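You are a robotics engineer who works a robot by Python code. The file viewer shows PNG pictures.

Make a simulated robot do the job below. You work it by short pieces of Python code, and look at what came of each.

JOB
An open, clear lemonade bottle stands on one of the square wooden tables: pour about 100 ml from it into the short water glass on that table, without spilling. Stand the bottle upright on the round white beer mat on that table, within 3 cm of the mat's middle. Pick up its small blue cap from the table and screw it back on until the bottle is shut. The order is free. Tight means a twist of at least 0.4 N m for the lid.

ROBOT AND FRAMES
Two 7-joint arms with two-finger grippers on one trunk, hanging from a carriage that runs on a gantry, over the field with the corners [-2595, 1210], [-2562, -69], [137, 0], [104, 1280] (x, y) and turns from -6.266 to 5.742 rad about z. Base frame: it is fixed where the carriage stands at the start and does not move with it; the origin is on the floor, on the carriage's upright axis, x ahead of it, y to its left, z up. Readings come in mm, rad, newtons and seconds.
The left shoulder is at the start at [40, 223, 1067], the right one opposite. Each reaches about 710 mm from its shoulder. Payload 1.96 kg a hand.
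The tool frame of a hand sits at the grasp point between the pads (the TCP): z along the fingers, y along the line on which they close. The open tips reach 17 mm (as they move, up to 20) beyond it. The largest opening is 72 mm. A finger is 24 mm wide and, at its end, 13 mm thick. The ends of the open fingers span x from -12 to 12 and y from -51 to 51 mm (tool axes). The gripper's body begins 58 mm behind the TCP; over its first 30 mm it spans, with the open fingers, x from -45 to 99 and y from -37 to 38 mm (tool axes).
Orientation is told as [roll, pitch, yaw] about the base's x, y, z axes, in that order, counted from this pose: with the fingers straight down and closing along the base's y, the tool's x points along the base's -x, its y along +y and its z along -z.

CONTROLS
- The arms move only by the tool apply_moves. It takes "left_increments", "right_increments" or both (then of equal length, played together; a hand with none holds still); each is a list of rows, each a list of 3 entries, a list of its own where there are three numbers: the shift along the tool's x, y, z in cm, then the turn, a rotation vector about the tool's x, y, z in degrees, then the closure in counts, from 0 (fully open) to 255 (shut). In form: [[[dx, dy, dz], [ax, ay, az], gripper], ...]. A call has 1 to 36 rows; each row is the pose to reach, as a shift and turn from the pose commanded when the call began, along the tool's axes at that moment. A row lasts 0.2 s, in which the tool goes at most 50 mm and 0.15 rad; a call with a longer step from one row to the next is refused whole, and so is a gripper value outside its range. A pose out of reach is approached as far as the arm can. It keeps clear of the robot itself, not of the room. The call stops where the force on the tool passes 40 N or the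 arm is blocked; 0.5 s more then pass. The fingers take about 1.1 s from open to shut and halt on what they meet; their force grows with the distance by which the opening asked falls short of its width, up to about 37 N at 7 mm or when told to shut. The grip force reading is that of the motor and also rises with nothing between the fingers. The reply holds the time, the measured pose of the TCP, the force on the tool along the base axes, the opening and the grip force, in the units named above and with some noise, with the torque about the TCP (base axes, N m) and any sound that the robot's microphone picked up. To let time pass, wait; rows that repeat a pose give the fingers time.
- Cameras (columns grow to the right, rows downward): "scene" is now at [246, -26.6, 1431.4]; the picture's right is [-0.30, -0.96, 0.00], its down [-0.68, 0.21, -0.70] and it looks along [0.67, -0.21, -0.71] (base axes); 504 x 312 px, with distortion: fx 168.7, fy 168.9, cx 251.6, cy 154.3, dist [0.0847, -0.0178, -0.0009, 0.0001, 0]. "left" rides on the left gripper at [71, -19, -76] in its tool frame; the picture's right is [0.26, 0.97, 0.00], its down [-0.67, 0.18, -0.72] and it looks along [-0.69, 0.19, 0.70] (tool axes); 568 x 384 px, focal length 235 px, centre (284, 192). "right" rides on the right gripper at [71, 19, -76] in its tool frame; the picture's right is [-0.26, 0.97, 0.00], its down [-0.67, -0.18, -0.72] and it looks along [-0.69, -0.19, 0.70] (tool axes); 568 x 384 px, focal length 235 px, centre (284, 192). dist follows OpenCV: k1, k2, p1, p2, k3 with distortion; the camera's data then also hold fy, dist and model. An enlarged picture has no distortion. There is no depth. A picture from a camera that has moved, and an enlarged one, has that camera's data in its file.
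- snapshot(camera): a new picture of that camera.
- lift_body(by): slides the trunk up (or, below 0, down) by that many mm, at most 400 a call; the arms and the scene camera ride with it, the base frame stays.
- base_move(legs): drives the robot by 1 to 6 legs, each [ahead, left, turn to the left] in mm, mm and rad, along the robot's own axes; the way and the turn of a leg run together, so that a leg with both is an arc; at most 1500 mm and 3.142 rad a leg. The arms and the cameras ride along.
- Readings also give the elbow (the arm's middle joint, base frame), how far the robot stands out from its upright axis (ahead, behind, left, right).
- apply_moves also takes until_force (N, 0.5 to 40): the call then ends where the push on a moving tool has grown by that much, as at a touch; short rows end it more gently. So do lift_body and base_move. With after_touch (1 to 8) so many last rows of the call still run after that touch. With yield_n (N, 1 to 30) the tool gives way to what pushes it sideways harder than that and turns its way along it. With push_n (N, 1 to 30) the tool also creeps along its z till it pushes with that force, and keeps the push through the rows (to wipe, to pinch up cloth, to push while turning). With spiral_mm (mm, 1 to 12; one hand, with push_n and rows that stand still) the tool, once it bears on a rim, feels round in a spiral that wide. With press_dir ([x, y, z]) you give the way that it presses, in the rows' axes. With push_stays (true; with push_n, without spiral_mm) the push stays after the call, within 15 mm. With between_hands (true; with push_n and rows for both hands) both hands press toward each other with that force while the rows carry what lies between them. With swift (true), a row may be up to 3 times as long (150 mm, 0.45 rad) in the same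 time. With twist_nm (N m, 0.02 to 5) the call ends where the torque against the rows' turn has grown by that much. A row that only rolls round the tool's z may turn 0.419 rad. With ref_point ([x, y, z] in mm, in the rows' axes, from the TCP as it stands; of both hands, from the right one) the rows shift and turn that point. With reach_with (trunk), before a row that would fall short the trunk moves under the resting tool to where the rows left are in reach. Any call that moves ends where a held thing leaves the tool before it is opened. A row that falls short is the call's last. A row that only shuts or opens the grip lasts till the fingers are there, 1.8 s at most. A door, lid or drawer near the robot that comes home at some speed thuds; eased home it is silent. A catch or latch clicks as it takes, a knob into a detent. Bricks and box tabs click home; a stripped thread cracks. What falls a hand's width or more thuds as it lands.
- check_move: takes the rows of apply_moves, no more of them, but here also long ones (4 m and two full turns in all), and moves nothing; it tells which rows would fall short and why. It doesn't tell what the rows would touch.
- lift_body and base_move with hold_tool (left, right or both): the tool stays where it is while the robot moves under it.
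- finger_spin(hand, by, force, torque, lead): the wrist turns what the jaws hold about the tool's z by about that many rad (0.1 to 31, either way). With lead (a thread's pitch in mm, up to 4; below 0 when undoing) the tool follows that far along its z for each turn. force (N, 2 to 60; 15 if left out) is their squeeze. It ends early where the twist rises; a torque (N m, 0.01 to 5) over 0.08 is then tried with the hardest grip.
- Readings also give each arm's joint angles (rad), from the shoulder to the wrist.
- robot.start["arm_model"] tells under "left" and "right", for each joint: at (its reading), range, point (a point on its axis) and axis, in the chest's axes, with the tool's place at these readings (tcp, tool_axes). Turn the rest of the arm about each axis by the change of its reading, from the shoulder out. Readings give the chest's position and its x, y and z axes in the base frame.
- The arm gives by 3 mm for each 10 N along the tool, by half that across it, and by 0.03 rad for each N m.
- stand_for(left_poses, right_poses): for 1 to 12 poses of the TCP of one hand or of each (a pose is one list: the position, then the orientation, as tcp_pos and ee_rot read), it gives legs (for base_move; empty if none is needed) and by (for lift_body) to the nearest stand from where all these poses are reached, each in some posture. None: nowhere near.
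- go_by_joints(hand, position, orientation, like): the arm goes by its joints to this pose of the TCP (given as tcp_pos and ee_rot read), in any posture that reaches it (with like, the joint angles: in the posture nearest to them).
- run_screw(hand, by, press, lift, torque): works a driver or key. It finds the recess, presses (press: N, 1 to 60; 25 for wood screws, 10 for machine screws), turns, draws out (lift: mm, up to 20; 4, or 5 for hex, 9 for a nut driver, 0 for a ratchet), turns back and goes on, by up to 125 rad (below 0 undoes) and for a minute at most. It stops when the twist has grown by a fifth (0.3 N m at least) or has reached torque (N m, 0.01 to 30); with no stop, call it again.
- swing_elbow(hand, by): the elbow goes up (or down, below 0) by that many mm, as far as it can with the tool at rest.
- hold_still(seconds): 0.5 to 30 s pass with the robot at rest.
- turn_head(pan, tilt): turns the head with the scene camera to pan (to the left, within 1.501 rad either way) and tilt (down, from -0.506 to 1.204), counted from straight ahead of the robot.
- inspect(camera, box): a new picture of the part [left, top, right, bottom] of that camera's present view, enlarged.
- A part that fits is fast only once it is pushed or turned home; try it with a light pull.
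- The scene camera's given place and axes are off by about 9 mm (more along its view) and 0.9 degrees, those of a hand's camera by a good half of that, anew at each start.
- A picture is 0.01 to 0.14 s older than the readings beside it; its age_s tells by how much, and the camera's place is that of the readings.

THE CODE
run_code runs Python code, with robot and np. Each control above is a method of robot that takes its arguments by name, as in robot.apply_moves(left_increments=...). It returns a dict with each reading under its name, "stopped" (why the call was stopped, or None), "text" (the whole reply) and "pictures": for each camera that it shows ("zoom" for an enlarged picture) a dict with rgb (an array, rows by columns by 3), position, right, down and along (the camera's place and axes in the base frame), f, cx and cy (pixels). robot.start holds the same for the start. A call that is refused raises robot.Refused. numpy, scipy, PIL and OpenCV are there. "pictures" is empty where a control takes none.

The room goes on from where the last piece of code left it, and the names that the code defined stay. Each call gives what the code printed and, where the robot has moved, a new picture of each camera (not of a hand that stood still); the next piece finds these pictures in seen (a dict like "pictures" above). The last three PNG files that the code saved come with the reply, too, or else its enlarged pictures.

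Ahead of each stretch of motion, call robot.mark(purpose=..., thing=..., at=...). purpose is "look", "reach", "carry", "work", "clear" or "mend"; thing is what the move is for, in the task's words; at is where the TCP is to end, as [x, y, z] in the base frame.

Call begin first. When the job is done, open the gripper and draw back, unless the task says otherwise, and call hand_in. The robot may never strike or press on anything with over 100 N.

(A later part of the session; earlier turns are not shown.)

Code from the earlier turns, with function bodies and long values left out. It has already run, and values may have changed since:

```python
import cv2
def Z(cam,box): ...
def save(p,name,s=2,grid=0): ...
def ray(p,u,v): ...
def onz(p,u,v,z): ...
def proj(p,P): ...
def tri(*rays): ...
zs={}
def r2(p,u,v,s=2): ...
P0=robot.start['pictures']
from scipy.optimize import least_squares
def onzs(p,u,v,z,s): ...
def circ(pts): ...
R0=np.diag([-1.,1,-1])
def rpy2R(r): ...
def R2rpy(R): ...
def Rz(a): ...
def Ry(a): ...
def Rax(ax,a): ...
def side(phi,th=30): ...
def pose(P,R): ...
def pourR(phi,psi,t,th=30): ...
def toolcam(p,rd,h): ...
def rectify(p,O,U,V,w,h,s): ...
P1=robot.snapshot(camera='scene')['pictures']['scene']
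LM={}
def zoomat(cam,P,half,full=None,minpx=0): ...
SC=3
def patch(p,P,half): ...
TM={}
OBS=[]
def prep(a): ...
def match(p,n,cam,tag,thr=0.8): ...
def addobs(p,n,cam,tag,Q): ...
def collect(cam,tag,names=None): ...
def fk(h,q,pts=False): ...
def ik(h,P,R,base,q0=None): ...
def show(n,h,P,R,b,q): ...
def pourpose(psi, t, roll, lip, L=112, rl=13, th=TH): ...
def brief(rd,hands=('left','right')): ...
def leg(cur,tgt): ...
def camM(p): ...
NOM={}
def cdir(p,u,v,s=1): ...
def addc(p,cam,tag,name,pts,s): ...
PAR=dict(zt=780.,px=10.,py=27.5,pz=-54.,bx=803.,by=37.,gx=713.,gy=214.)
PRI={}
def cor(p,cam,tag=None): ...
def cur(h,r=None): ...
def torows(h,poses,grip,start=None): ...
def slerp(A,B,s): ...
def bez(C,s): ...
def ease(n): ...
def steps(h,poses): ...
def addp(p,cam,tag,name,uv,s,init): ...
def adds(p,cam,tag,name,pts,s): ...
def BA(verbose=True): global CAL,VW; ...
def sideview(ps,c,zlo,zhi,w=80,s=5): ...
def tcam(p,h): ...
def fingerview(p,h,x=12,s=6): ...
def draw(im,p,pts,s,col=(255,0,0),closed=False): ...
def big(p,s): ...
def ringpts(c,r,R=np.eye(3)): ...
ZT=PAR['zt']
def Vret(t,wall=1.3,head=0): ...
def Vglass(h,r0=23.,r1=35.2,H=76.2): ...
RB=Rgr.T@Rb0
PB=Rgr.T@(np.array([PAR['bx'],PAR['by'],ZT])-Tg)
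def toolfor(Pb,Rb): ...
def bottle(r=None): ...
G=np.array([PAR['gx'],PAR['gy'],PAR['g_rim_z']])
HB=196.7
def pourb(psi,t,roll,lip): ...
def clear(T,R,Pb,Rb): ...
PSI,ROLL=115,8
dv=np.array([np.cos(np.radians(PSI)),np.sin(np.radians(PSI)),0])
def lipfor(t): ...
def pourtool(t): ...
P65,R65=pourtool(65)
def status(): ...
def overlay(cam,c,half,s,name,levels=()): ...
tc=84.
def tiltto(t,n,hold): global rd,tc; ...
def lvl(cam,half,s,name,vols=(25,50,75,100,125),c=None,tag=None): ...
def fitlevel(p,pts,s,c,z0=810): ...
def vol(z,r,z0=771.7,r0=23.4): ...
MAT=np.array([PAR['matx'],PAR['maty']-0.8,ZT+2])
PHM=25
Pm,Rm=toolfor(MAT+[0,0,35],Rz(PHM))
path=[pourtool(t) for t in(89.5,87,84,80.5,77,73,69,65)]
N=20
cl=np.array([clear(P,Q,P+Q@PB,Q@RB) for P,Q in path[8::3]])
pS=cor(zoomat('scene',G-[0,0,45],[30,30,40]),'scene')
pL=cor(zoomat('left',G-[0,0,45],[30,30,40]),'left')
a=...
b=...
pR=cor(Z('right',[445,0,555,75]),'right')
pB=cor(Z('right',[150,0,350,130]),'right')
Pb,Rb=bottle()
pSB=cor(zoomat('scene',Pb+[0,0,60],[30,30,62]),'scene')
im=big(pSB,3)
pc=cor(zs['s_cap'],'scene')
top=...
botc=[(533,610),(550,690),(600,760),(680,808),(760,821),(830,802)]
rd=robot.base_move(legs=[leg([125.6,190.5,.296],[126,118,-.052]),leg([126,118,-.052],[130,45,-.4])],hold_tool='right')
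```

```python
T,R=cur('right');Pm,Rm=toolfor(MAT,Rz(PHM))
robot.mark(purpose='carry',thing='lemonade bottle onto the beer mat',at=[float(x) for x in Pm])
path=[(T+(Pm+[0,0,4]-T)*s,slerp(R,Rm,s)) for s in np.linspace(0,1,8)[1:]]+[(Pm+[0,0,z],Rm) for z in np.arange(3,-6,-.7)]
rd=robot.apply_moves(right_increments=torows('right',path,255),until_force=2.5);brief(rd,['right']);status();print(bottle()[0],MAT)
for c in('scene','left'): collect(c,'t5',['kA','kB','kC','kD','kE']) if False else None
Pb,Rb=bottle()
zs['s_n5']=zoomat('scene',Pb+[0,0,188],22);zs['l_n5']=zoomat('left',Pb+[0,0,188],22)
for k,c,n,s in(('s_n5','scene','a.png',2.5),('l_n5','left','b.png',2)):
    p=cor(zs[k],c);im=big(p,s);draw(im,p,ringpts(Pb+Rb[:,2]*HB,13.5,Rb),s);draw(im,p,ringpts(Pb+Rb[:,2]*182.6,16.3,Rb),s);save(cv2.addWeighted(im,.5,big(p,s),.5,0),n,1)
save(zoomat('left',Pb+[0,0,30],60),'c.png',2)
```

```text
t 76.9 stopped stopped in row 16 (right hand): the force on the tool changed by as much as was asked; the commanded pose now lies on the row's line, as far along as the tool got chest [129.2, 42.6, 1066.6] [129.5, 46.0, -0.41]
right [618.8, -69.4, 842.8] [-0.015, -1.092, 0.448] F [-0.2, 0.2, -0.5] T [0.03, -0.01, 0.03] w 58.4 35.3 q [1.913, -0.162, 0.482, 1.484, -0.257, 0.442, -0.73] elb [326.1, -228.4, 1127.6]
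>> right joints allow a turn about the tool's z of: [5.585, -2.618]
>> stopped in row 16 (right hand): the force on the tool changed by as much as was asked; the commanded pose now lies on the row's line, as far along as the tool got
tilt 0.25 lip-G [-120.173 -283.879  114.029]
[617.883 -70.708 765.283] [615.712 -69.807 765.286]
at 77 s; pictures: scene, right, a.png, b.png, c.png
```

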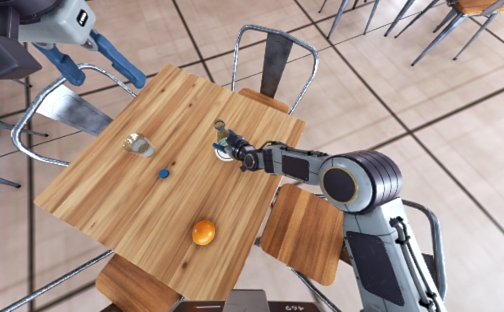

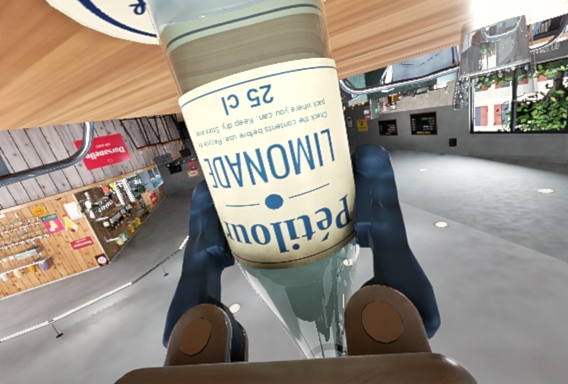

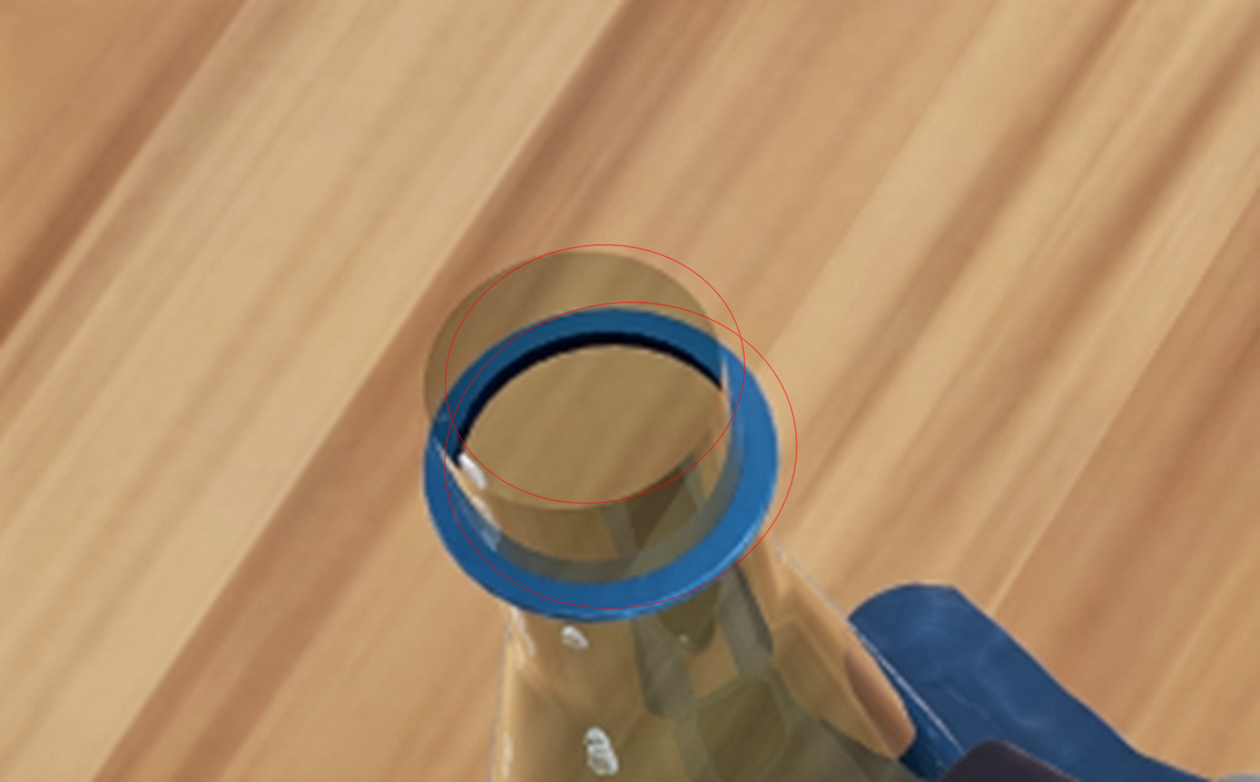

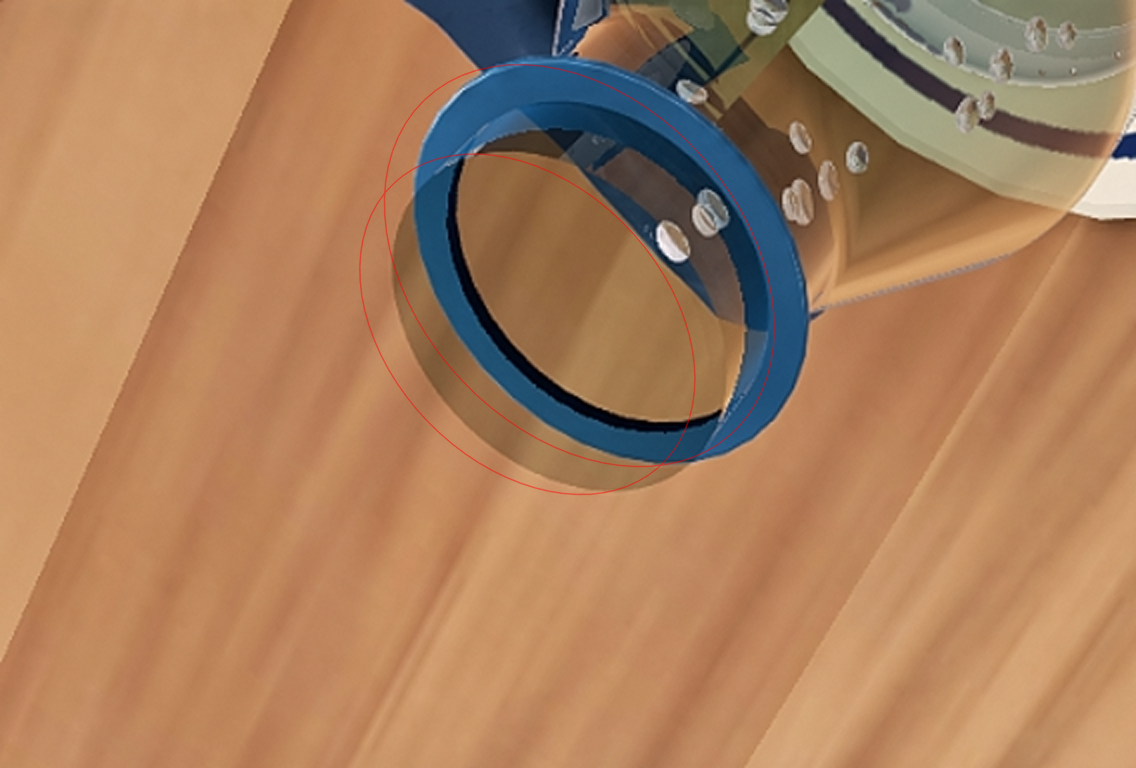

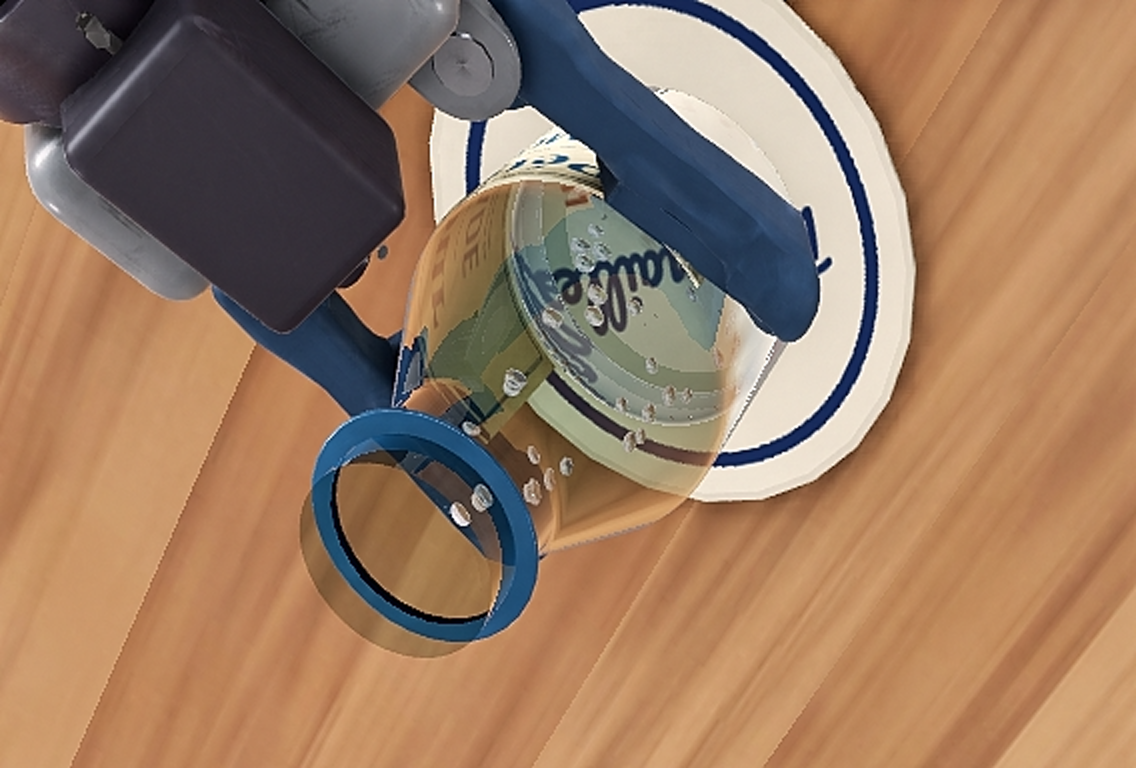

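```python
PAR.update(nx=617.,ny=-69.,n_mouth_z=962.,n_mouth_r=13.5,n_ringt_z=948.,n_ringt_r=16.3,n_ringb_z=946.,n_ringb_r=16.3,cx=611.3,cy=182.3,c_top_z=777.,c_top_r=16.1,c_bot_r=16.1,c_bot_z=763.)
for n,pts in dict(n_mouth=[(424,385),(445,320),(500,272),(580,251),(660,270),(708,315),(500,502),(560,511),(640,492)],n_ringt=[(465,372),(530,324),(610,307),(690,325)],n_ringb=[(430,510),(470,575),(530,610),(600,622),(680,600),(745,552)]).items(): addc(zs['s_n5'],'scene','t5',n,pts,2.5)
for n,pts in dict(n_mouth=[(400,222),(392,265),(410,340),(460,415),(540,474),(610,491),(665,480)],n_ringt=[(430,285),(480,362),(560,428),(640,460)],n_ringb=[(490,66),(550,55),(630,72),(710,120),(775,200),(805,280)]).items(): addc(zs['l_n5'],'left','t5',n,pts,2)
addc(zs['s_cap'],'scene','t4b','c_top',top,3);addc(zs['s_cap'],'scene','t4b','c_bot',botc,3)
# landmarks again, with corrected cameras and true table height
LM0={k:v.copy() for k,v in LM.items()}
k_=(P1['position'][2]-ZT)/(P1['position'][2]-780)*0.992
def collect2(cam,tag,names=('kA','kB','kC','kD','kE')):
    full=robot.snapshot(camera=cam)['pictures'][cam]
    for n in names:
        P=np.array([PAR[n+'x'],PAR[n+'y'],ZT]);p=zoomat(cam,P,[40,40,0],cor(full,cam))
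        if p is None: continue
        q=cor(p,cam);h=22;H=h+8
        big_=rectify(q,[P[0]+H*k_,P[1]+H*k_,ZT],[0,-k_,0],[-k_,0,0],2*H,2*H,SC)
        r=cv2.matchTemplate(prep(big_),prep(TM[n]),cv2.TM_CCOEFF_NORMED);_,mx,_,(i,j)=cv2.minMaxLoc(r)
        Q=P+k_*np.array([8-j/SC,8-i/SC,0]);print(tag,cam,n,round(mx,2),(Q-P)[:2])
        if mx>.88: OBS.append((cam,n,tag,np.array(p['position']),camM(p),cdir(p,*proj(q,Q))))
collect2('scene','t5');collect2('left','t5')
CAP=np.array([611.3,182.3,ZT+21.5])
T,R=cur('left');Rc=Rz(-15)@R0
Pa=CAP+[0,0,40]
path=[(bez([T,[608,170,1090],Pa+[0,0,120],Pa],s),slerp(R,Rc,s)) for s in ease(16)]
print(steps('left',path))
rows=torows('left',path,[0]*4+[85]*12)
ck=robot.check_move(left_increments=rows);print(ck['text']);assert 'every row' in ck['text']
robot.mark(purpose='reach',thing='small blue cap',at=[float(x) for x in CAP])
rd=robot.apply_moves(left_increments=rows);brief(rd)
zs['l_c6']=zoomat('left',[611.3,182.3,ZT+7],[20,20,10],cor(robot.snapshot(camera='left')['pictures']['left'],'left'));save(zs['l_c6'],'a.png',2)
collect2('left','t6',['kA'])
```

```text
t5 scene kA 0.98 [ 0.   -0.34]
t5 scene kB 0.99 [ 0.34 -0.34]
t5 scene kC 0.99 [-0.34 -0.34]
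t5 scene kD 0.99 [-0.34  0.34]
t5 scene kE 0.99 [ 0.    -0.679]
t5 left kA 0.98 [0.679 0.34 ]
t5 left kC 0.99 [0.   0.34]
t5 left kD 0.99 [0.    1.019]
(np.float64(39.1), 0.015)
every row is in reach
t 80.5 stopped None chest [129.0, 42.5, 1066.7] [129.5, 46.0, -0.41]
left [613.5, 179.4, 824.8] [-0.001, 0.002, -0.264] F [-0.6, 0.1, -0.1] T [-0.02, -0.01, 0.03] w 48.4 0.0 q [2.34, 0.182, -0.208, 1.829, -0.03, -0.497, -0.11] elb [462.0, 197.2, 1222.8]
right [618.6, -69.5, 842.8] [-0.015, -1.089, 0.446] F [-0.9, -0.8, 0.9] T [0.0, 0.03, -0.02] w 58.4 35.1 q [1.915, -0.162, 0.482, 1.484, -0.255, 0.44, -0.728] elb [328.1, -223.8, 1130.3]
>> left joints allow a turn about the tool's z of: [3.316, -3.491]
t6 left kA 0.47 [-0.679  0.679]
at 81 s; pictures: scene, left, a.png
```

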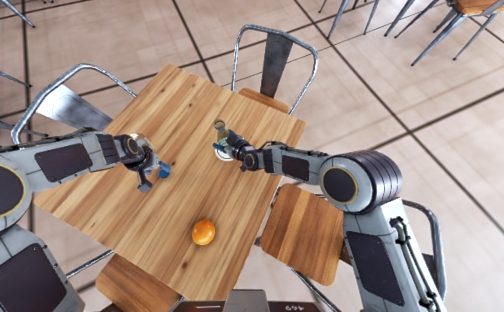

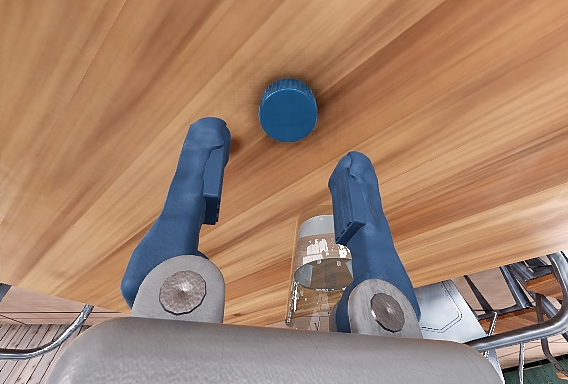

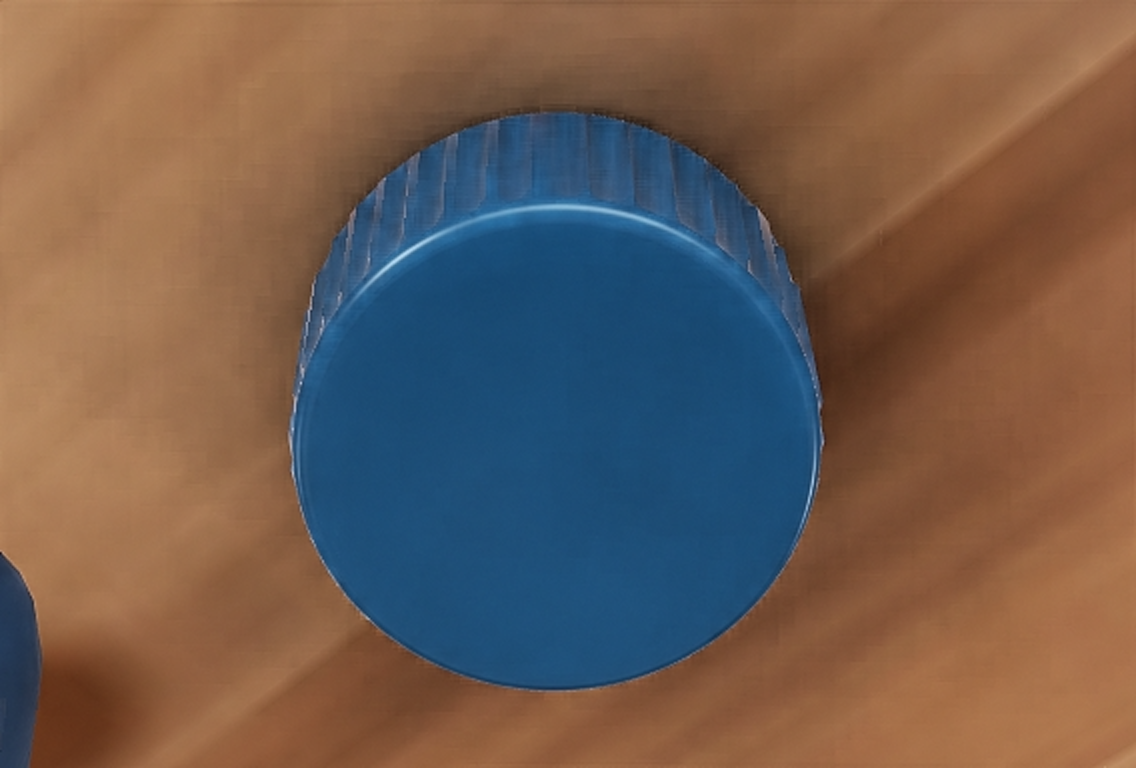

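```python
top6=[(292,460),(312,545),(370,622),(460,676),(555,692),(650,676),(740,620),(800,535),(822,450),(760,277),(670,220),(555,199),(440,226),(350,290)]
bot6=[(345,225),(410,158),(480,123),(560,110),(640,124),(710,160),(765,218)]
addc(zs['l_c6'],'left','t6','c_top',top6,2);addc(zs['l_c6'],'left','t6','c_bot',bot6,2)
BA()
def toolpose(h,p=None):
    p=p or robot.snapshot(camera=h)['pictures'][h]
    R=camM(p)@NOM[h][1].T;return p['position']-R@NOM[h][0],R
print(toolpose('left')[0],cur('left')[0],VW['left','t6'])
def fitT(p,h,pts,s,r,z0=50):
    q=tcam(p,h)
    f=lambda x:[np.linalg.norm(onzs(q,*a,x[2],s)[:2]-x[:2])-r for a in pts]
    o=least_squares(f,[0,0,z0]);return o.x,round(float(np.abs(o.fun).max()),2)
print(fitT(zs['l_c6'],'left',top6,2,PAR['c_top_r']),fitT(zs['l_c6'],'left',bot6,2,PAR['c_bot_r']))
save(fingerview(seen['left'],'left',x=10,s=9),'a.png',1)
```

```text
scene b_liq t0 [ 0.6  2.8  2.3  0.7  0.2 -1. ]
scene b_mouth t0 [ 0.  -2.6 -3.1 -2.1 -1.3  1.4]
scene b_ringt t0 [-0.6 -2.4 -1.7  3.5]
scene b_ringb t0 [-2.7 -5.7 -4.   4.1]
scene b_mouth t1 [ 0.5 -1.2 -2.5 -2.9 -2.6 -1.   1.3]
scene b_ringt t1 [ 2.5 -2.4 -2.8 -1.2  4.2]
scene b_ringb t1 [ 5.1 -5.  -7.1 -4.7  4.8]
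scene b_labt t2 [ 0.1  1.6  0.6 -0.6 -2.9]
scene b_ringt t2 [ 6.6 -0.  -2.6 -3.5]
scene b_ringb t2 [ 0.9 -4.4 -5.  -0.9  9.2]
scene g_rim t0 [ 0.  -0.5 -0.6 -0.8  0.3  3.1 -1.8 -2.2 -0.1  0.3]
right b_mouth t3 [1.5 2.6 3.9 5.  5.3]
right b_ringt t3 [4.8 3.3 3.6 4.4]
right b_ringb t3 [ -5.6 -11.5  -8.6   5.8]
595.3021465795205 {'zt': (762.6, 1.0), 'px': (9.6, 1.6), 'py': (24.4, 0.6), 'pz': (-52.4, 1.0), 'bx': (820.7, 0.8), 'by': (33.1, 0.6), 'gx': (728.5, 0.8), 'gy': (217.9, 0.5), 'b_bot_z': (780.0, 200.0), 'b_bot_r': (26.4, 0.2), 'b_liq_z': (837.1, 1.0), 'b_liq_r': (26.9, 0.2), 'b_mouth_z': (961.1, 0.9), 'b_mouth_r': (13.2, 0.2), 'b_labt_z': (854.5, 0.9), 'b_labt_r': (29.1, 0.1), 'b_labb_z': (793.9, 0.9), 'b_labb_r': (29.1, 0.1), 'b_ringt_z': (948.8, 0.9), 'b_ringt_r': (13.5, 0.1), 'b_ringb_z': (938.3, 0.9), 'b_ringb_r': (13.4, 0.1), 'g_rim_z': (847.4, 0.9), 'g_rim_r': (36.8, 0.1), 'g_in_z': (771.1, 1.0), 'g_in_r': (23.0, 0.1), 'g_bot_z': (780.0, 200.0), 'g_bot_r': (25.9, 0.2), 'kAx': (644.0, 0.8), 'kAy': (145.7, 0.5), 'kBx': (301.7, 0.8), 'kBy': (186.3, 0.7), 'kCx': (1003.8, 1.2), 'kCy': (103.4, 0.8), 'kDx': (983.0, 1.2), 'kDy': (-37.6, 0.8), 'matx': (618.3, 0.8), 'maty': (-69.5, 0.6), 'kEx': (533.7, 0.8), 'kEy': (427.4, 0.8), 'dotx': (791.4, 0.9), 'doty': (32.4, 0.6), 'dotz': (830.6, 1.0), 'nx': (619.2, 0.9), 'ny': (-68.9, 0.6), 'n_mouth_z': (961.1, 1.3), 'n_mouth_r': (13.7, 0.1), 'n_ringt_z': (947.3, 2.3), 'n_ringt_r': (16.4, 1.1), 'n_ringb_z': (946.1, 1.4), 'n_ringb_r': (16.4, 0.3), 'cx': (614.1, 1.0), 'cy': (181.9, 0.7), 'c_top_z': (775.5, 1.3), 'c_top_r': (16.2, 0.1), 'c_bot_r': (16.3, 0.4), 'c_bot_z': (763.0, 200.0)}
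scene [ 3.982 -3.237  5.89 ] [ 0.113  0.202 -0.626] [0.747 1.041 1.035]
left [-0.365  2.018  8.216] [-0.434  0.187 -0.239] [0.513 0.893 0.762]
right [-1.268 -6.962  2.685] [-0.017 -0.238  0.251] [0.481 0.941 0.728]
[615.09  179.395 823.286] [613.5 179.4 824.8] [ 0.124  0.129 -0.192  0.     0.     0.   ]
(array([ 1.666,  1.969, 47.794]), 0.23) (array([ 0.97 ,  2.29 , 62.155]), 0.03)
at 81 s; pictures: a.png
```

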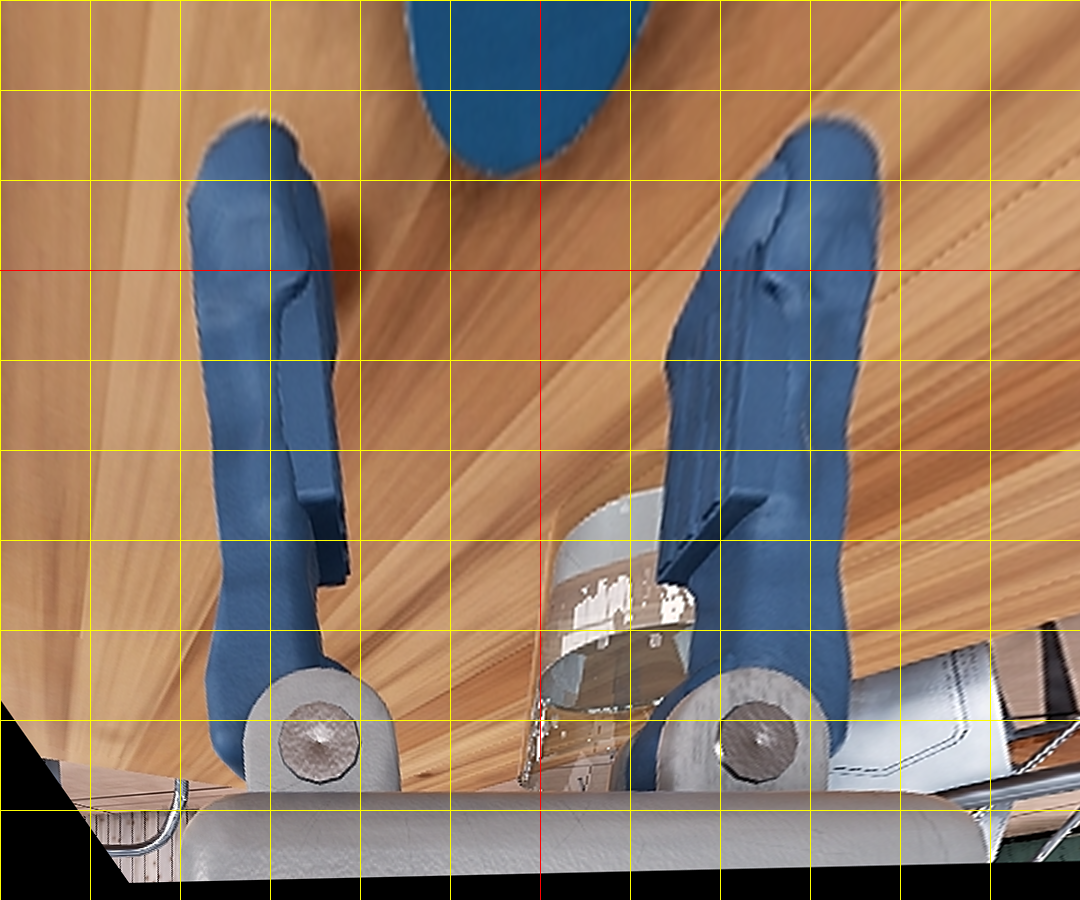

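```python
PAR.update(b_ringt_z=945.9,b_ringb_z=944.2,b_ringt_r=16.3,b_ringb_r=16.3,bx=817.7,b_mouth_z=960.,b_mouth_r=13.5)
PRI.update(b_ringt_r=(16.3,.05),n_ringt_r=(16.3,.1),n_ringb_r=(16.3,.1),c_bot_r=(16.15,.1))
BA()
print(toolpose('left')[0],cur('left')[0],VW['left','t6'])
print(fitT(zs['l_c6'],'left',top6,2,PAR['c_top_r']),fitT(zs['l_c6'],'left',bot6,2,PAR['c_bot_r']))
print(tcam(P0['left'],'left')['position'])
```

```text
scene b_liq t0 [ 0.6  2.8  2.3  0.7  0.2 -1. ]
scene b_mouth t0 [ 0.5 -3.2 -4.  -3.1 -1.9  1.7]
scene b_ringt t0 [-2.6 -2.8 -2.7 -1.7]
scene b_ringb t0 [-5.6 -7.4 -6.2 -0.9]
scene b_mouth t1 [ 1.  -1.7 -3.3 -3.8 -3.5 -1.5  1.6]
scene b_ringt t1 [-1.3 -2.7 -2.7 -2.1 -0.4]
scene b_ringb t1 [-0.2 -7.5 -8.5 -7.4 -0.6]
scene b_labt t2 [ 0.2  1.8  0.8 -0.5 -3.2]
scene b_ringt t2 [ 0.6 -2.4 -3.5 -4.6]
scene b_ringb t2 [-3.4 -6.3 -6.5 -4.3  3.4]
scene g_rim t0 [ 0.1 -0.3 -0.4 -0.6  0.3  2.9 -1.9 -2.2 -0.   0.4]
right b_mouth t3 [2.4 3.7 5.3 6.5 6.7]
right b_ringt t3 [4.4 6.6 7.4 6.8]
right b_ringb t3 [ -8.7 -13.5 -11.5   2.9]
875.8159144126521 {'zt': (760.3, 1.0), 'px': (11.1, 1.6), 'py': (23.9, 0.6), 'pz': (-52.2, 1.0), 'bx': (823.3, 0.8), 'by': (32.4, 0.6), 'gx': (730.4, 0.8), 'gy': (218.3, 0.5), 'b_bot_z': (780.0, 200.0), 'b_bot_r': (26.5, 0.2), 'b_liq_z': (835.2, 1.0), 'b_liq_r': (27.1, 0.2), 'b_mouth_z': (960.2, 0.9), 'b_mouth_r': (13.2, 0.1), 'b_labt_z': (852.8, 0.9), 'b_labt_r': (29.4, 0.1), 'b_labb_z': (792.0, 0.9), 'b_labb_r': (29.4, 0.1), 'b_ringt_z': (945.8, 0.9), 'b_ringt_r': (15.8, 0.0), 'b_ringb_z': (937.7, 0.9), 'b_ringb_r': (15.4, 0.1), 'g_rim_z': (845.5, 0.9), 'g_rim_r': (37.0, 0.1), 'g_in_z': (769.1, 1.0), 'g_in_r': (23.1, 0.1), 'g_bot_z': (780.0, 200.0), 'g_bot_r': (25.9, 0.2), 'kAx': (645.5, 0.7), 'kAy': (145.6, 0.5), 'kBx': (301.7, 0.8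), 'kBy': (186.3, 0.7), 'kCx': (1007.8, 1.2), 'kCy': (103.3, 0.8), 'kDx': (987.0, 1.2), 'kDy': (-38.6, 0.8), 'matx': (619.8, 0.8), 'maty': (-70.6, 0.6), 'kEx': (534.6, 0.8), 'kEy': (428.3, 0.8), 'dotx': (793.5, 0.9), 'doty': (31.8, 0.6), 'dotz': (829.1, 1.0), 'nx': (620.1, 0.9), 'ny': (-69.4, 0.6), 'n_mouth_z': (960.0, 1.3), 'n_mouth_r': (13.7, 0.1), 'n_ringt_z': (946.6, 1.2), 'n_ringt_r': (16.3, 0.1), 'n_ringb_z': (944.7, 1.4), 'n_ringb_r': (16.3, 0.1), 'cx': (614.4, 0.9), 'cy': (182.1, 0.7), 'c_top_z': (774.1, 1.0), 'c_top_r': (16.3, 0.1), 'c_bot_r': (16.2, 0.1), 'c_bot_z': (763.0, 200.0)}
scene [ 3.9   -2.043  5.217] [ 0.224  0.227 -0.642] [0.746 1.041 1.035]
left [0.056 1.261 8.408] [-0.564  0.181 -0.296] [0.511 0.893 0.76 ]
right [-1.693 -7.546  2.884] [-0.081 -0.254  0.216] [0.479 0.941 0.727]
[615.09  179.395 823.286] [613.5 179.4 824.8] [-0.04   0.114 -0.014  0.    -0.    -0.   ]
(array([ 1.606,  2.375, 48.845]), 0.24) (array([ 1.79 ,  2.414, 61.378]), 0.03)
[ 64.064 -17.143 -71.02 ]
at 81 s; pictures: none, as the robot has not moved
```

```python
import scipy.optimize as so
good={'zt':763.3,'px':10.3,'py':24.7,'pz':-51.6,'bx':817.7,'by':33.3,'gx':726.1,'gy':217.9,'b_liq_z':837.6,'b_mouth_z':960.,'b_mouth_r':13.5,'b_labt_z':854.6,'b_labt_r':28.6,'b_labb_z':793.6,'b_labb_r':28.6,'b_ringt_z':945.9,'b_ringt_r':16.3,'b_ringb_z':944.2,'b_ringb_r':16.3,'g_rim_z':847.9,'g_in_z':771.7,'kAx':641.5,'kBx':299.6,'kCx':1000.1,'kDx':979.2,'matx':615.7,'kEx':531.6,'dotx':789.6,'dotz':829.8,'nx':617.,'cx':612.,'c_top_z':776.5}
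PAR.update(good)
def least_squares(f,x0,**k):
    if k.get('x_scale')=='jac':
        x=np.array(x0,float)
        for it in range(12):
            r=f(x);J=np.array([(f(x+1e-5*e)-r)/1e-5 for e in np.eye(len(x))]).T
            dx=-np.linalg.lstsq(J,r,rcond=None)[0];a=min(1,2/np.abs(dx).max());x=x+a*dx
            print(it,round(r@r/2,1),round(np.abs(dx).max(),2),end=' | ')
            if np.abs(dx).max()<.03: break
        return so.OptimizeResult(x=x,jac=J,cost=f(x)@f(x)/2)
    return so.least_squares(f,x0,**k)
BA()
print(fitT(zs['l_c6'],'left',top6,2,PAR['c_top_r']),fitT(zs['l_c6'],'left',bot6,2,PAR['c_bot_r']))
print(tcam(P0['left'],'left')['position'],VW['left','t6'])
```

```text
0 44494.7 10.53 | 1 29760.8 7.85 | 2 17138.9 5.19 | 3 7139.5 3.32 | 4 1897.1 1.33 | 5 876.5 0.3 | 6 875.8 0.03 | scene b_liq t0 [ 0.6  2.8  2.3  0.7  0.2 -1. ]
scene b_mouth t0 [ 0.5 -3.2 -4.  -3.1 -1.9  1.7]
scene b_ringt t0 [-2.6 -2.8 -2.7 -1.7]
scene b_ringb t0 [-5.6 -7.4 -6.2 -0.9]
scene b_mouth t1 [ 1.  -1.7 -3.3 -3.8 -3.5 -1.5  1.6]
scene b_ringt t1 [-1.3 -2.7 -2.7 -2.1 -0.5]
scene b_ringb t1 [-0.2 -7.5 -8.5 -7.4 -0.6]
scene b_labt t2 [ 0.2  1.8  0.8 -0.5 -3.2]
scene b_ringt t2 [ 0.6 -2.4 -3.5 -4.6]
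scene b_ringb t2 [-3.4 -6.3 -6.5 -4.3  3.4]
scene g_rim t0 [ 0.1 -0.3 -0.4 -0.6  0.3  2.9 -1.9 -2.2 -0.   0.4]
right b_mouth t3 [2.4 3.7 5.3 6.5 6.7]
right b_ringt t3 [4.4 6.6 7.4 6.8]
right b_ringb t3 [ -8.7 -13.5 -11.4   2.9]
875.8228476980978 {'zt': (760.3, 1.0), 'px': (11.1, 1.6), 'py': (23.9, 0.6), 'pz': (-52.2, 1.0), 'bx': (823.3, 0.8), 'by': (32.4, 0.6), 'gx': (730.4, 0.8), 'gy': (218.2, 0.5), 'b_bot_z': (780.0, 200.0), 'b_bot_r': (26.5, 0.2), 'b_liq_z': (835.3, 1.0), 'b_liq_r': (27.1, 0.2), 'b_mouth_z': (960.2, 0.9), 'b_mouth_r': (13.2, 0.1), 'b_labt_z': (852.8, 0.9), 'b_labt_r': (29.4, 0.1), 'b_labb_z': (792.0, 0.9), 'b_labb_r': (29.4, 0.1), 'b_ringt_z': (945.8, 0.9), 'b_ringt_r': (15.8, 0.0), 'b_ringb_z': (937.7, 0.9), 'b_ringb_r': (15.4, 0.1), 'g_rim_z': (845.5, 0.9), 'g_rim_r': (37.0, 0.1), 'g_in_z': (769.1, 1.0), 'g_in_r': (23.1, 0.1), 'g_bot_z': (780.0, 200.0), 'g_bot_r': (25.9, 0.2), 'kAx': (645.5, 0.7), 'kAy': (145.6, 0.5), 'kBx': (301.7, 0.8), 'kBy': (186.3, 0.7), 'kCx': (1007.8, 1.2), 'kCy': (103.3, 0.8), 'kDx': (987.0, 1.2), 'kDy': (-38.6, 0.8), 'matx': (619.8, 0.8), 'maty': (-70.6, 0.6), 'kEx': (534.6, 0.8), 'kEy': (428.3, 0.8), 'dotx': (793.5, 0.9), 'doty': (31.8, 0.6), 'dotz': (829.1, 1.0), 'nx': (620.1, 0.9), 'ny': (-69.4, 0.6), 'n_mouth_z': (960.0, 1.3), 'n_mouth_r': (13.7, 0.1), 'n_ringt_z': (946.6, 1.2), 'n_ringt_r': (16.3, 0.1), 'n_ringb_z': (944.7, 1.4), 'n_ringb_r': (16.3, 0.1), 'cx': (614.4, 0.9), 'cy': (182.1, 0.7), 'c_top_z': (774.1, 1.0), 'c_top_r': (16.3, 0.1), 'c_bot_r': (16.2, 0.1), 'c_bot_z': (763.0, 200.0)}
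scene [ 3.888 -2.031  5.217] [ 0.225  0.229 -0.641] [0.746 1.041 1.035]
left [0.057 1.253 8.405] [-0.565  0.18  -0.295] [0.511 0.893 0.76 ]
right [-1.691 -7.558  2.88 ] [-0.084 -0.256  0.216] [0.479 0.941 0.727]
(array([ 1.611,  2.372, 48.847]), 0.24) (array([ 1.794,  2.411, 61.382]), 0.03)
[ 64.072 -17.144 -71.016] [-0.04   0.115 -0.014  0.    -0.    -0.   ]
at 81 s; pictures: none, as the robot has not moved
```

```python
PAR.update(good)
C0=np.r_[3.527,-3.076,5.092,np.radians([-.021,.206,-.606]),-.18,.699,7.492,np.radians([-.397,.185,-.186]),-1.371,-8.559,1.803,np.radians([-.057,-.24,.36])]
_ls=least_squares
def least_squares(f,x0,**k):
    if k.get('x_scale')=='jac':
        x0=np.array(x0);x0[len(PAR):len(PAR)+18]=C0
    return _ls(f,x0,**k)
BA()
print(fitT(zs['l_c6'],'left',top6,2,PAR['c_top_r']),fitT(zs['l_c6'],'left',bot6,2,PAR['c_bot_r']))
print(tcam(P0['left'],'left')['position'],VW['left','t6'])
```

```text
0 541.8 1.69 | 1 123.5 0.09 | 2 123.4 0.0 | scene b_liq t0 [ 0.5  2.7  2.2  0.6  0.2 -1. ]
scene b_labt t2 [ 0.1  1.2  0.1 -0.9 -2.7]
scene g_rim t0 [ 0.1 -0.5 -0.8 -0.9  0.3  3.1 -1.8 -2.3 -0.2  0.3]
123.36363238697443 {'zt': (762.8, 1.0), 'px': (10.2, 1.6), 'py': (24.9, 0.6), 'pz': (-51.7, 1.0), 'bx': (817.6, 0.8), 'by': (33.4, 0.6), 'gx': (726.0, 0.8), 'gy': (218.0, 0.5), 'b_bot_z': (780.0, 200.0), 'b_bot_r': (26.4, 0.2), 'b_liq_z': (837.3, 1.0), 'b_liq_r': (26.9, 0.2), 'b_mouth_z': (959.7, 0.9), 'b_mouth_r': (13.5, 0.2), 'b_labt_z': (854.3, 0.9), 'b_labt_r': (28.6, 0.1), 'b_labb_z': (793.3, 0.9), 'b_labb_r': (28.6, 0.1), 'b_ringt_z': (945.6, 0.9), 'b_ringt_r': (16.3, 0.0), 'b_ringb_z': (943.9, 0.9), 'b_ringb_r': (16.3, 0.1), 'g_rim_z': (847.6, 0.9), 'g_rim_r': (36.7, 0.1), 'g_in_z': (771.3, 1.0), 'g_in_r': (23.0, 0.1), 'g_bot_z': (780.0, 200.0), 'g_bot_r':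 (25.9, 0.2), 'kAx': (641.4, 0.7), 'kAy': (145.9, 0.5), 'kBx': (299.4, 0.8), 'kBy': (186.7, 0.7), 'kCx': (1000.1, 1.2), 'kCy': (103.6, 0.7), 'kDx': (979.3, 1.2), 'kDy': (-37.2, 0.7), 'matx': (615.7, 0.8), 'maty': (-69.1, 0.6), 'kEx': (531.4, 0.8), 'kEy': (427.6, 0.7), 'dotx': (789.5, 0.9), 'doty': (32.6, 0.6), 'dotz': (829.5, 1.0), 'nx': (616.9, 0.9), 'ny': (-68.3, 0.6), 'n_mouth_z': (961.5, 1.3), 'n_mouth_r': (13.6, 0.1), 'n_ringt_z': (947.8, 1.2), 'n_ringt_r': (16.3, 0.1), 'n_ringb_z': (946.4, 1.4), 'n_ringb_r': (16.3, 0.1), 'cx': (611.9, 0.9), 'cy': (182.0, 0.7), 'c_top_z': (776.0, 1.0), 'c_top_r': (16.1, 0.1), 'c_bot_r': (16.2, 0.1), 'c_bot_z': (763.0, 200.0)}
scene [ 3.786 -2.754  5.063] [-0.011  0.19  -0.615] [0.748 1.042 1.034]
left [-0.261  0.729  7.195] [-0.371  0.205 -0.202] [0.51  0.893 0.76 ]
right [-1.35  -8.556  1.582] [-0.041 -0.234  0.346] [0.479 0.94  0.726]
(array([ 3.611,  1.61 , 47.695]), 0.23) (array([ 3.343,  1.801, 61.104]), 0.03)
[ 65.177 -17.773 -71.488] [ 0.05   0.193 -0.342  0.     0.     0.   ]
at 81 s; pictures: none, as the robot has not moved
```

```python
rows=[[[.35*min(1,z/25),.17*min(1,z/25),z/10],[0,0,0],85] for z in(5,10,15,20,25,30,34,37,39,40.2)]
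rd=robot.apply_moves(left_increments=rows,until_force=2.5);brief(rd,['left'])
if rd['stopped'] is None:
    rd=robot.apply_moves(left_increments=[[[0,0,0],[0,0,0],255]]);brief(rd,['left'])
def capzoom(box=None):
    full=robot.snapshot(camera='left')['pictures']['left']
    c=proj(tcam(full,'left'),[0,0,14]);return Z('left',box or [c[0]-75,c[1]-60,c[0]+75,c[1]+55])
zs['l_c7']=capzoom();q=tcam(zs['l_c7'],'left');im=big(q,2)
draw(im,q,ringpts([0,0,7.6],16.1),2);draw(im,q,ringpts([0,0,20.9],16.1),2);save(cv2.addWeighted(im,.5,big(q,2),.5,0),'a.png',1)
```

```text
t 83.1 stopped None chest [129.1, 42.5, 1066.7] [129.5, 46.0, -0.41]
left [609.5, 184.4, 784.6] [-0.001, 0.002, -0.264] F [-0.1, -0.3, -0.1] T [0.01, 0.01, -0.02] w 48.4 0.1 q [2.218, 0.204, -0.194, 1.803, -0.038, -0.401, -0.113] elb [481.1, 197.7, 1196.7]
>> left joints allow a turn about the tool's z of: [3.316, -3.491]
t 84.0 stopped None chest [129.1, 42.5, 1066.7] [129.5, 46.0, -0.41]
left [609.2, 184.3, 784.4] [-0.001, 0.002, -0.264] F [0.3, -0.4, 0.4] T [0.02, -0.04, 0.01] w 32.3 33.7 q [2.218, 0.204, -0.192, 1.805, -0.038, -0.4, -0.113] elb [481.1, 197.7, 1196.7]
>> left_mean force: [0.0, -0.08, 0.22]
>> right_mean force: [-0.59, -0.21, 0.33]
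>> left joints allow a turn about the tool's z of: [3.316, -3.491]
at 84 s; pictures: scene, left, a.png
```

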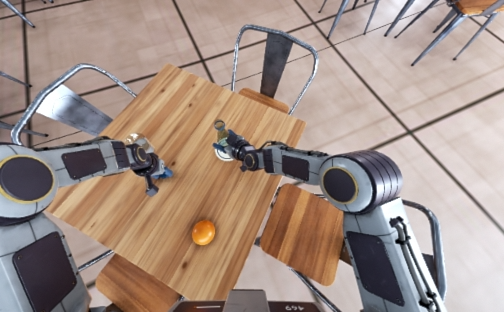

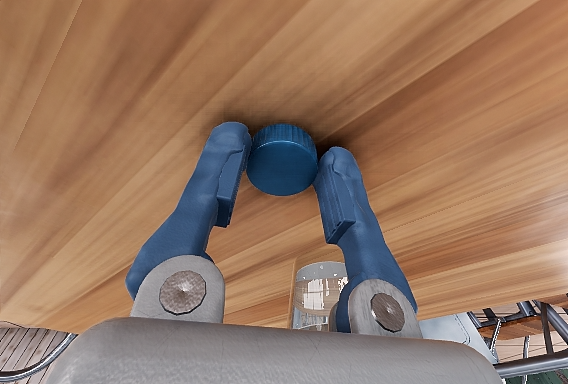

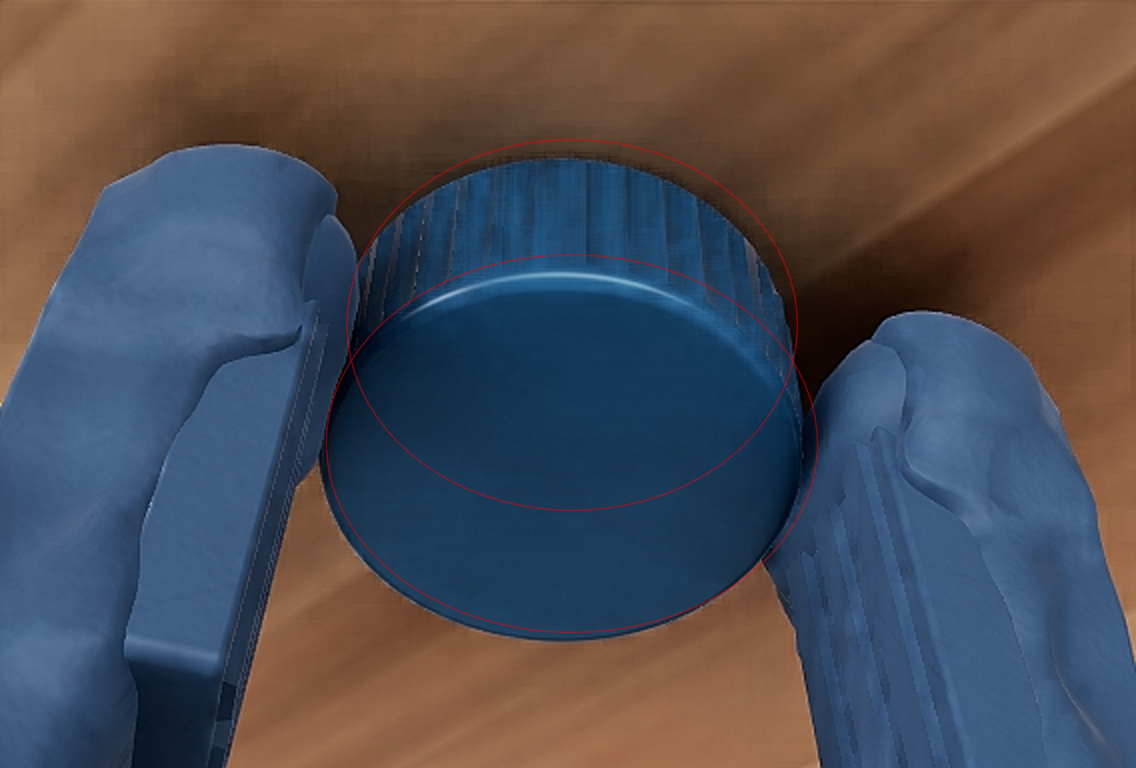

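```python
NK=np.array([PAR['nx'],PAR['ny'],PAR['n_mouth_z']+.3])
T,R=cur('left');Pn=NK+[0,0,21+13];Y0=115
N=26;path=[]
for i in range(1,N+1):
    s=ease(N)[i-1];a=np.clip((i-5)/(N-6),0,1);a=.6*a+.4*(.5-.5*np.cos(np.pi*a))
    path.append((bez([T,T+[0,0,190],[613,120,1085],Pn+[0,0,75],Pn],s),Rz(-15.1+(Y0+15.1)*a)@R0))
print(steps('left',path));print([ (P.round()) for P,_ in path[::2]])
rows=torows('left',path,255)
print(robot.check_move(left_increments=rows)['text'])
test=path[::3]+[path[-1]]+[(NK+[0,0,8],Rz(y)@R0) for y in range(Y0,-215,-20)]
print(len(test),robot.check_move(left_increments=torows('left',test,255))['text'])
p=cor(zoomat('scene',[500,-120,990],[120,100,40]),'scene');im=big(p,2.5)
draw(im,p,ringpts(NK+[0,0,66],108),2.5)
base=list(rd['chest position'])+[-.412]
J=fk('right',rd['right_joint angles'],True)[2]@Rz(np.degrees(base[3])).T+base[:3];print(J)
draw(im,p,J[3:],2.5,(0,255,0));save(im,'a.png',1);pw=p
```

```text
(np.float64(28.2), 0.139)
[array([609., 184., 787.]), array([609., 184., 809.]), array([609., 181., 848.]), array([610., 173., 898.]), array([611., 154., 951.]), array([612., 123., 997.]), array([ 613.,   81., 1029.]), array([ 614.,   34., 1045.]), array([ 616.,   -9., 1046.]), array([ 616.,  -42., 1035.]), array([ 617.,  -60., 1019.]), array([ 617.,  -67., 1005.]), array([617., -68., 997.])]
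every row is in reach
27 every row is in reach
[[ 102.523 -118.205 1066.7  ]
 [  76.574 -177.583 1066.7  ]
 [ 148.234 -195.067 1092.777]
 [ 326.145 -226.843 1129.634]
 [ 446.586 -171.233  972.147]
 [ 479.62  -134.645  923.344]
 [ 523.904 -114.237  897.898]]
at 84 s; pictures: scene, a.png
```

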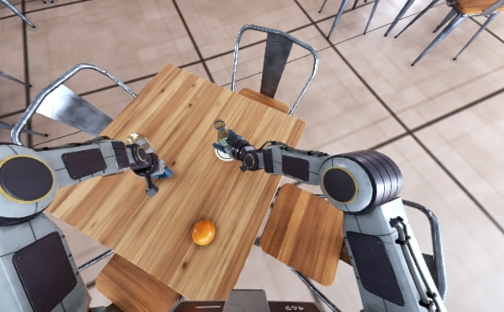

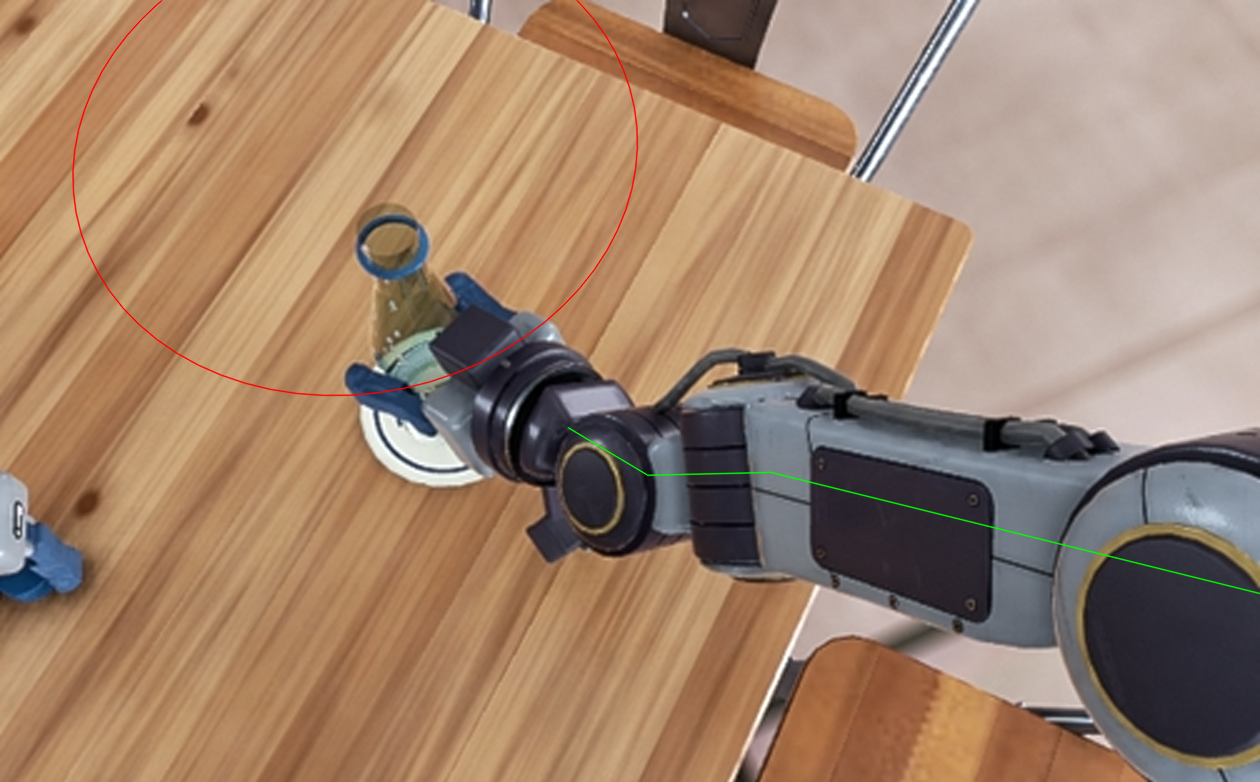

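```python
robot.mark(purpose='carry',thing='small blue cap',at=[float(x) for x in NK+[0,0,12]])
rd=robot.apply_moves(left_increments=rows);brief(rd);print(Pn,toolpose('left')[0],R2rpy(toolpose('left')[1]))
zs['l_c8']=Z('left',[225,70,345,200]);save(zs['l_c8'],'a.png',2.5)
zs['s_c8']=zoomat('scene',NK+[0,0,8],22);save(zs['s_c8'],'b.png',3)
```

```text
t 89.7 stopped None chest [129.2, 42.5, 1066.7] [129.5, 46.0, -0.41]
left [616.9, -69.4, 995.3] [-0.001, -0.003, 2.012] F [0.6, -0.2, 0.0] T [0.0, 0.0, 0.0] w 32.3 36.7 q [2.272, -0.18, 0.49, 0.951, 0.857, -1.222, 2.053] elb [420.5, 94.2, 1212.3]
right [619.0, -69.3, 842.8] [-0.018, -1.092, 0.451] F [0.0, -0.2, -0.2] T [0.0, -0.06, -0.03] w 58.4 35.6 q [1.913, -0.164, 0.482, 1.482, -0.257, 0.443, -0.73] elb [327.2, -224.4, 1130.6]
>> left joints allow a turn about the tool's z of: [6.283, -1.571]
[616.92  -68.338 995.785] [616.193 -68.651 995.231] [-0.001 -0.002  2.011]
at 90 s; pictures: scene, left, a.png, b.png
```

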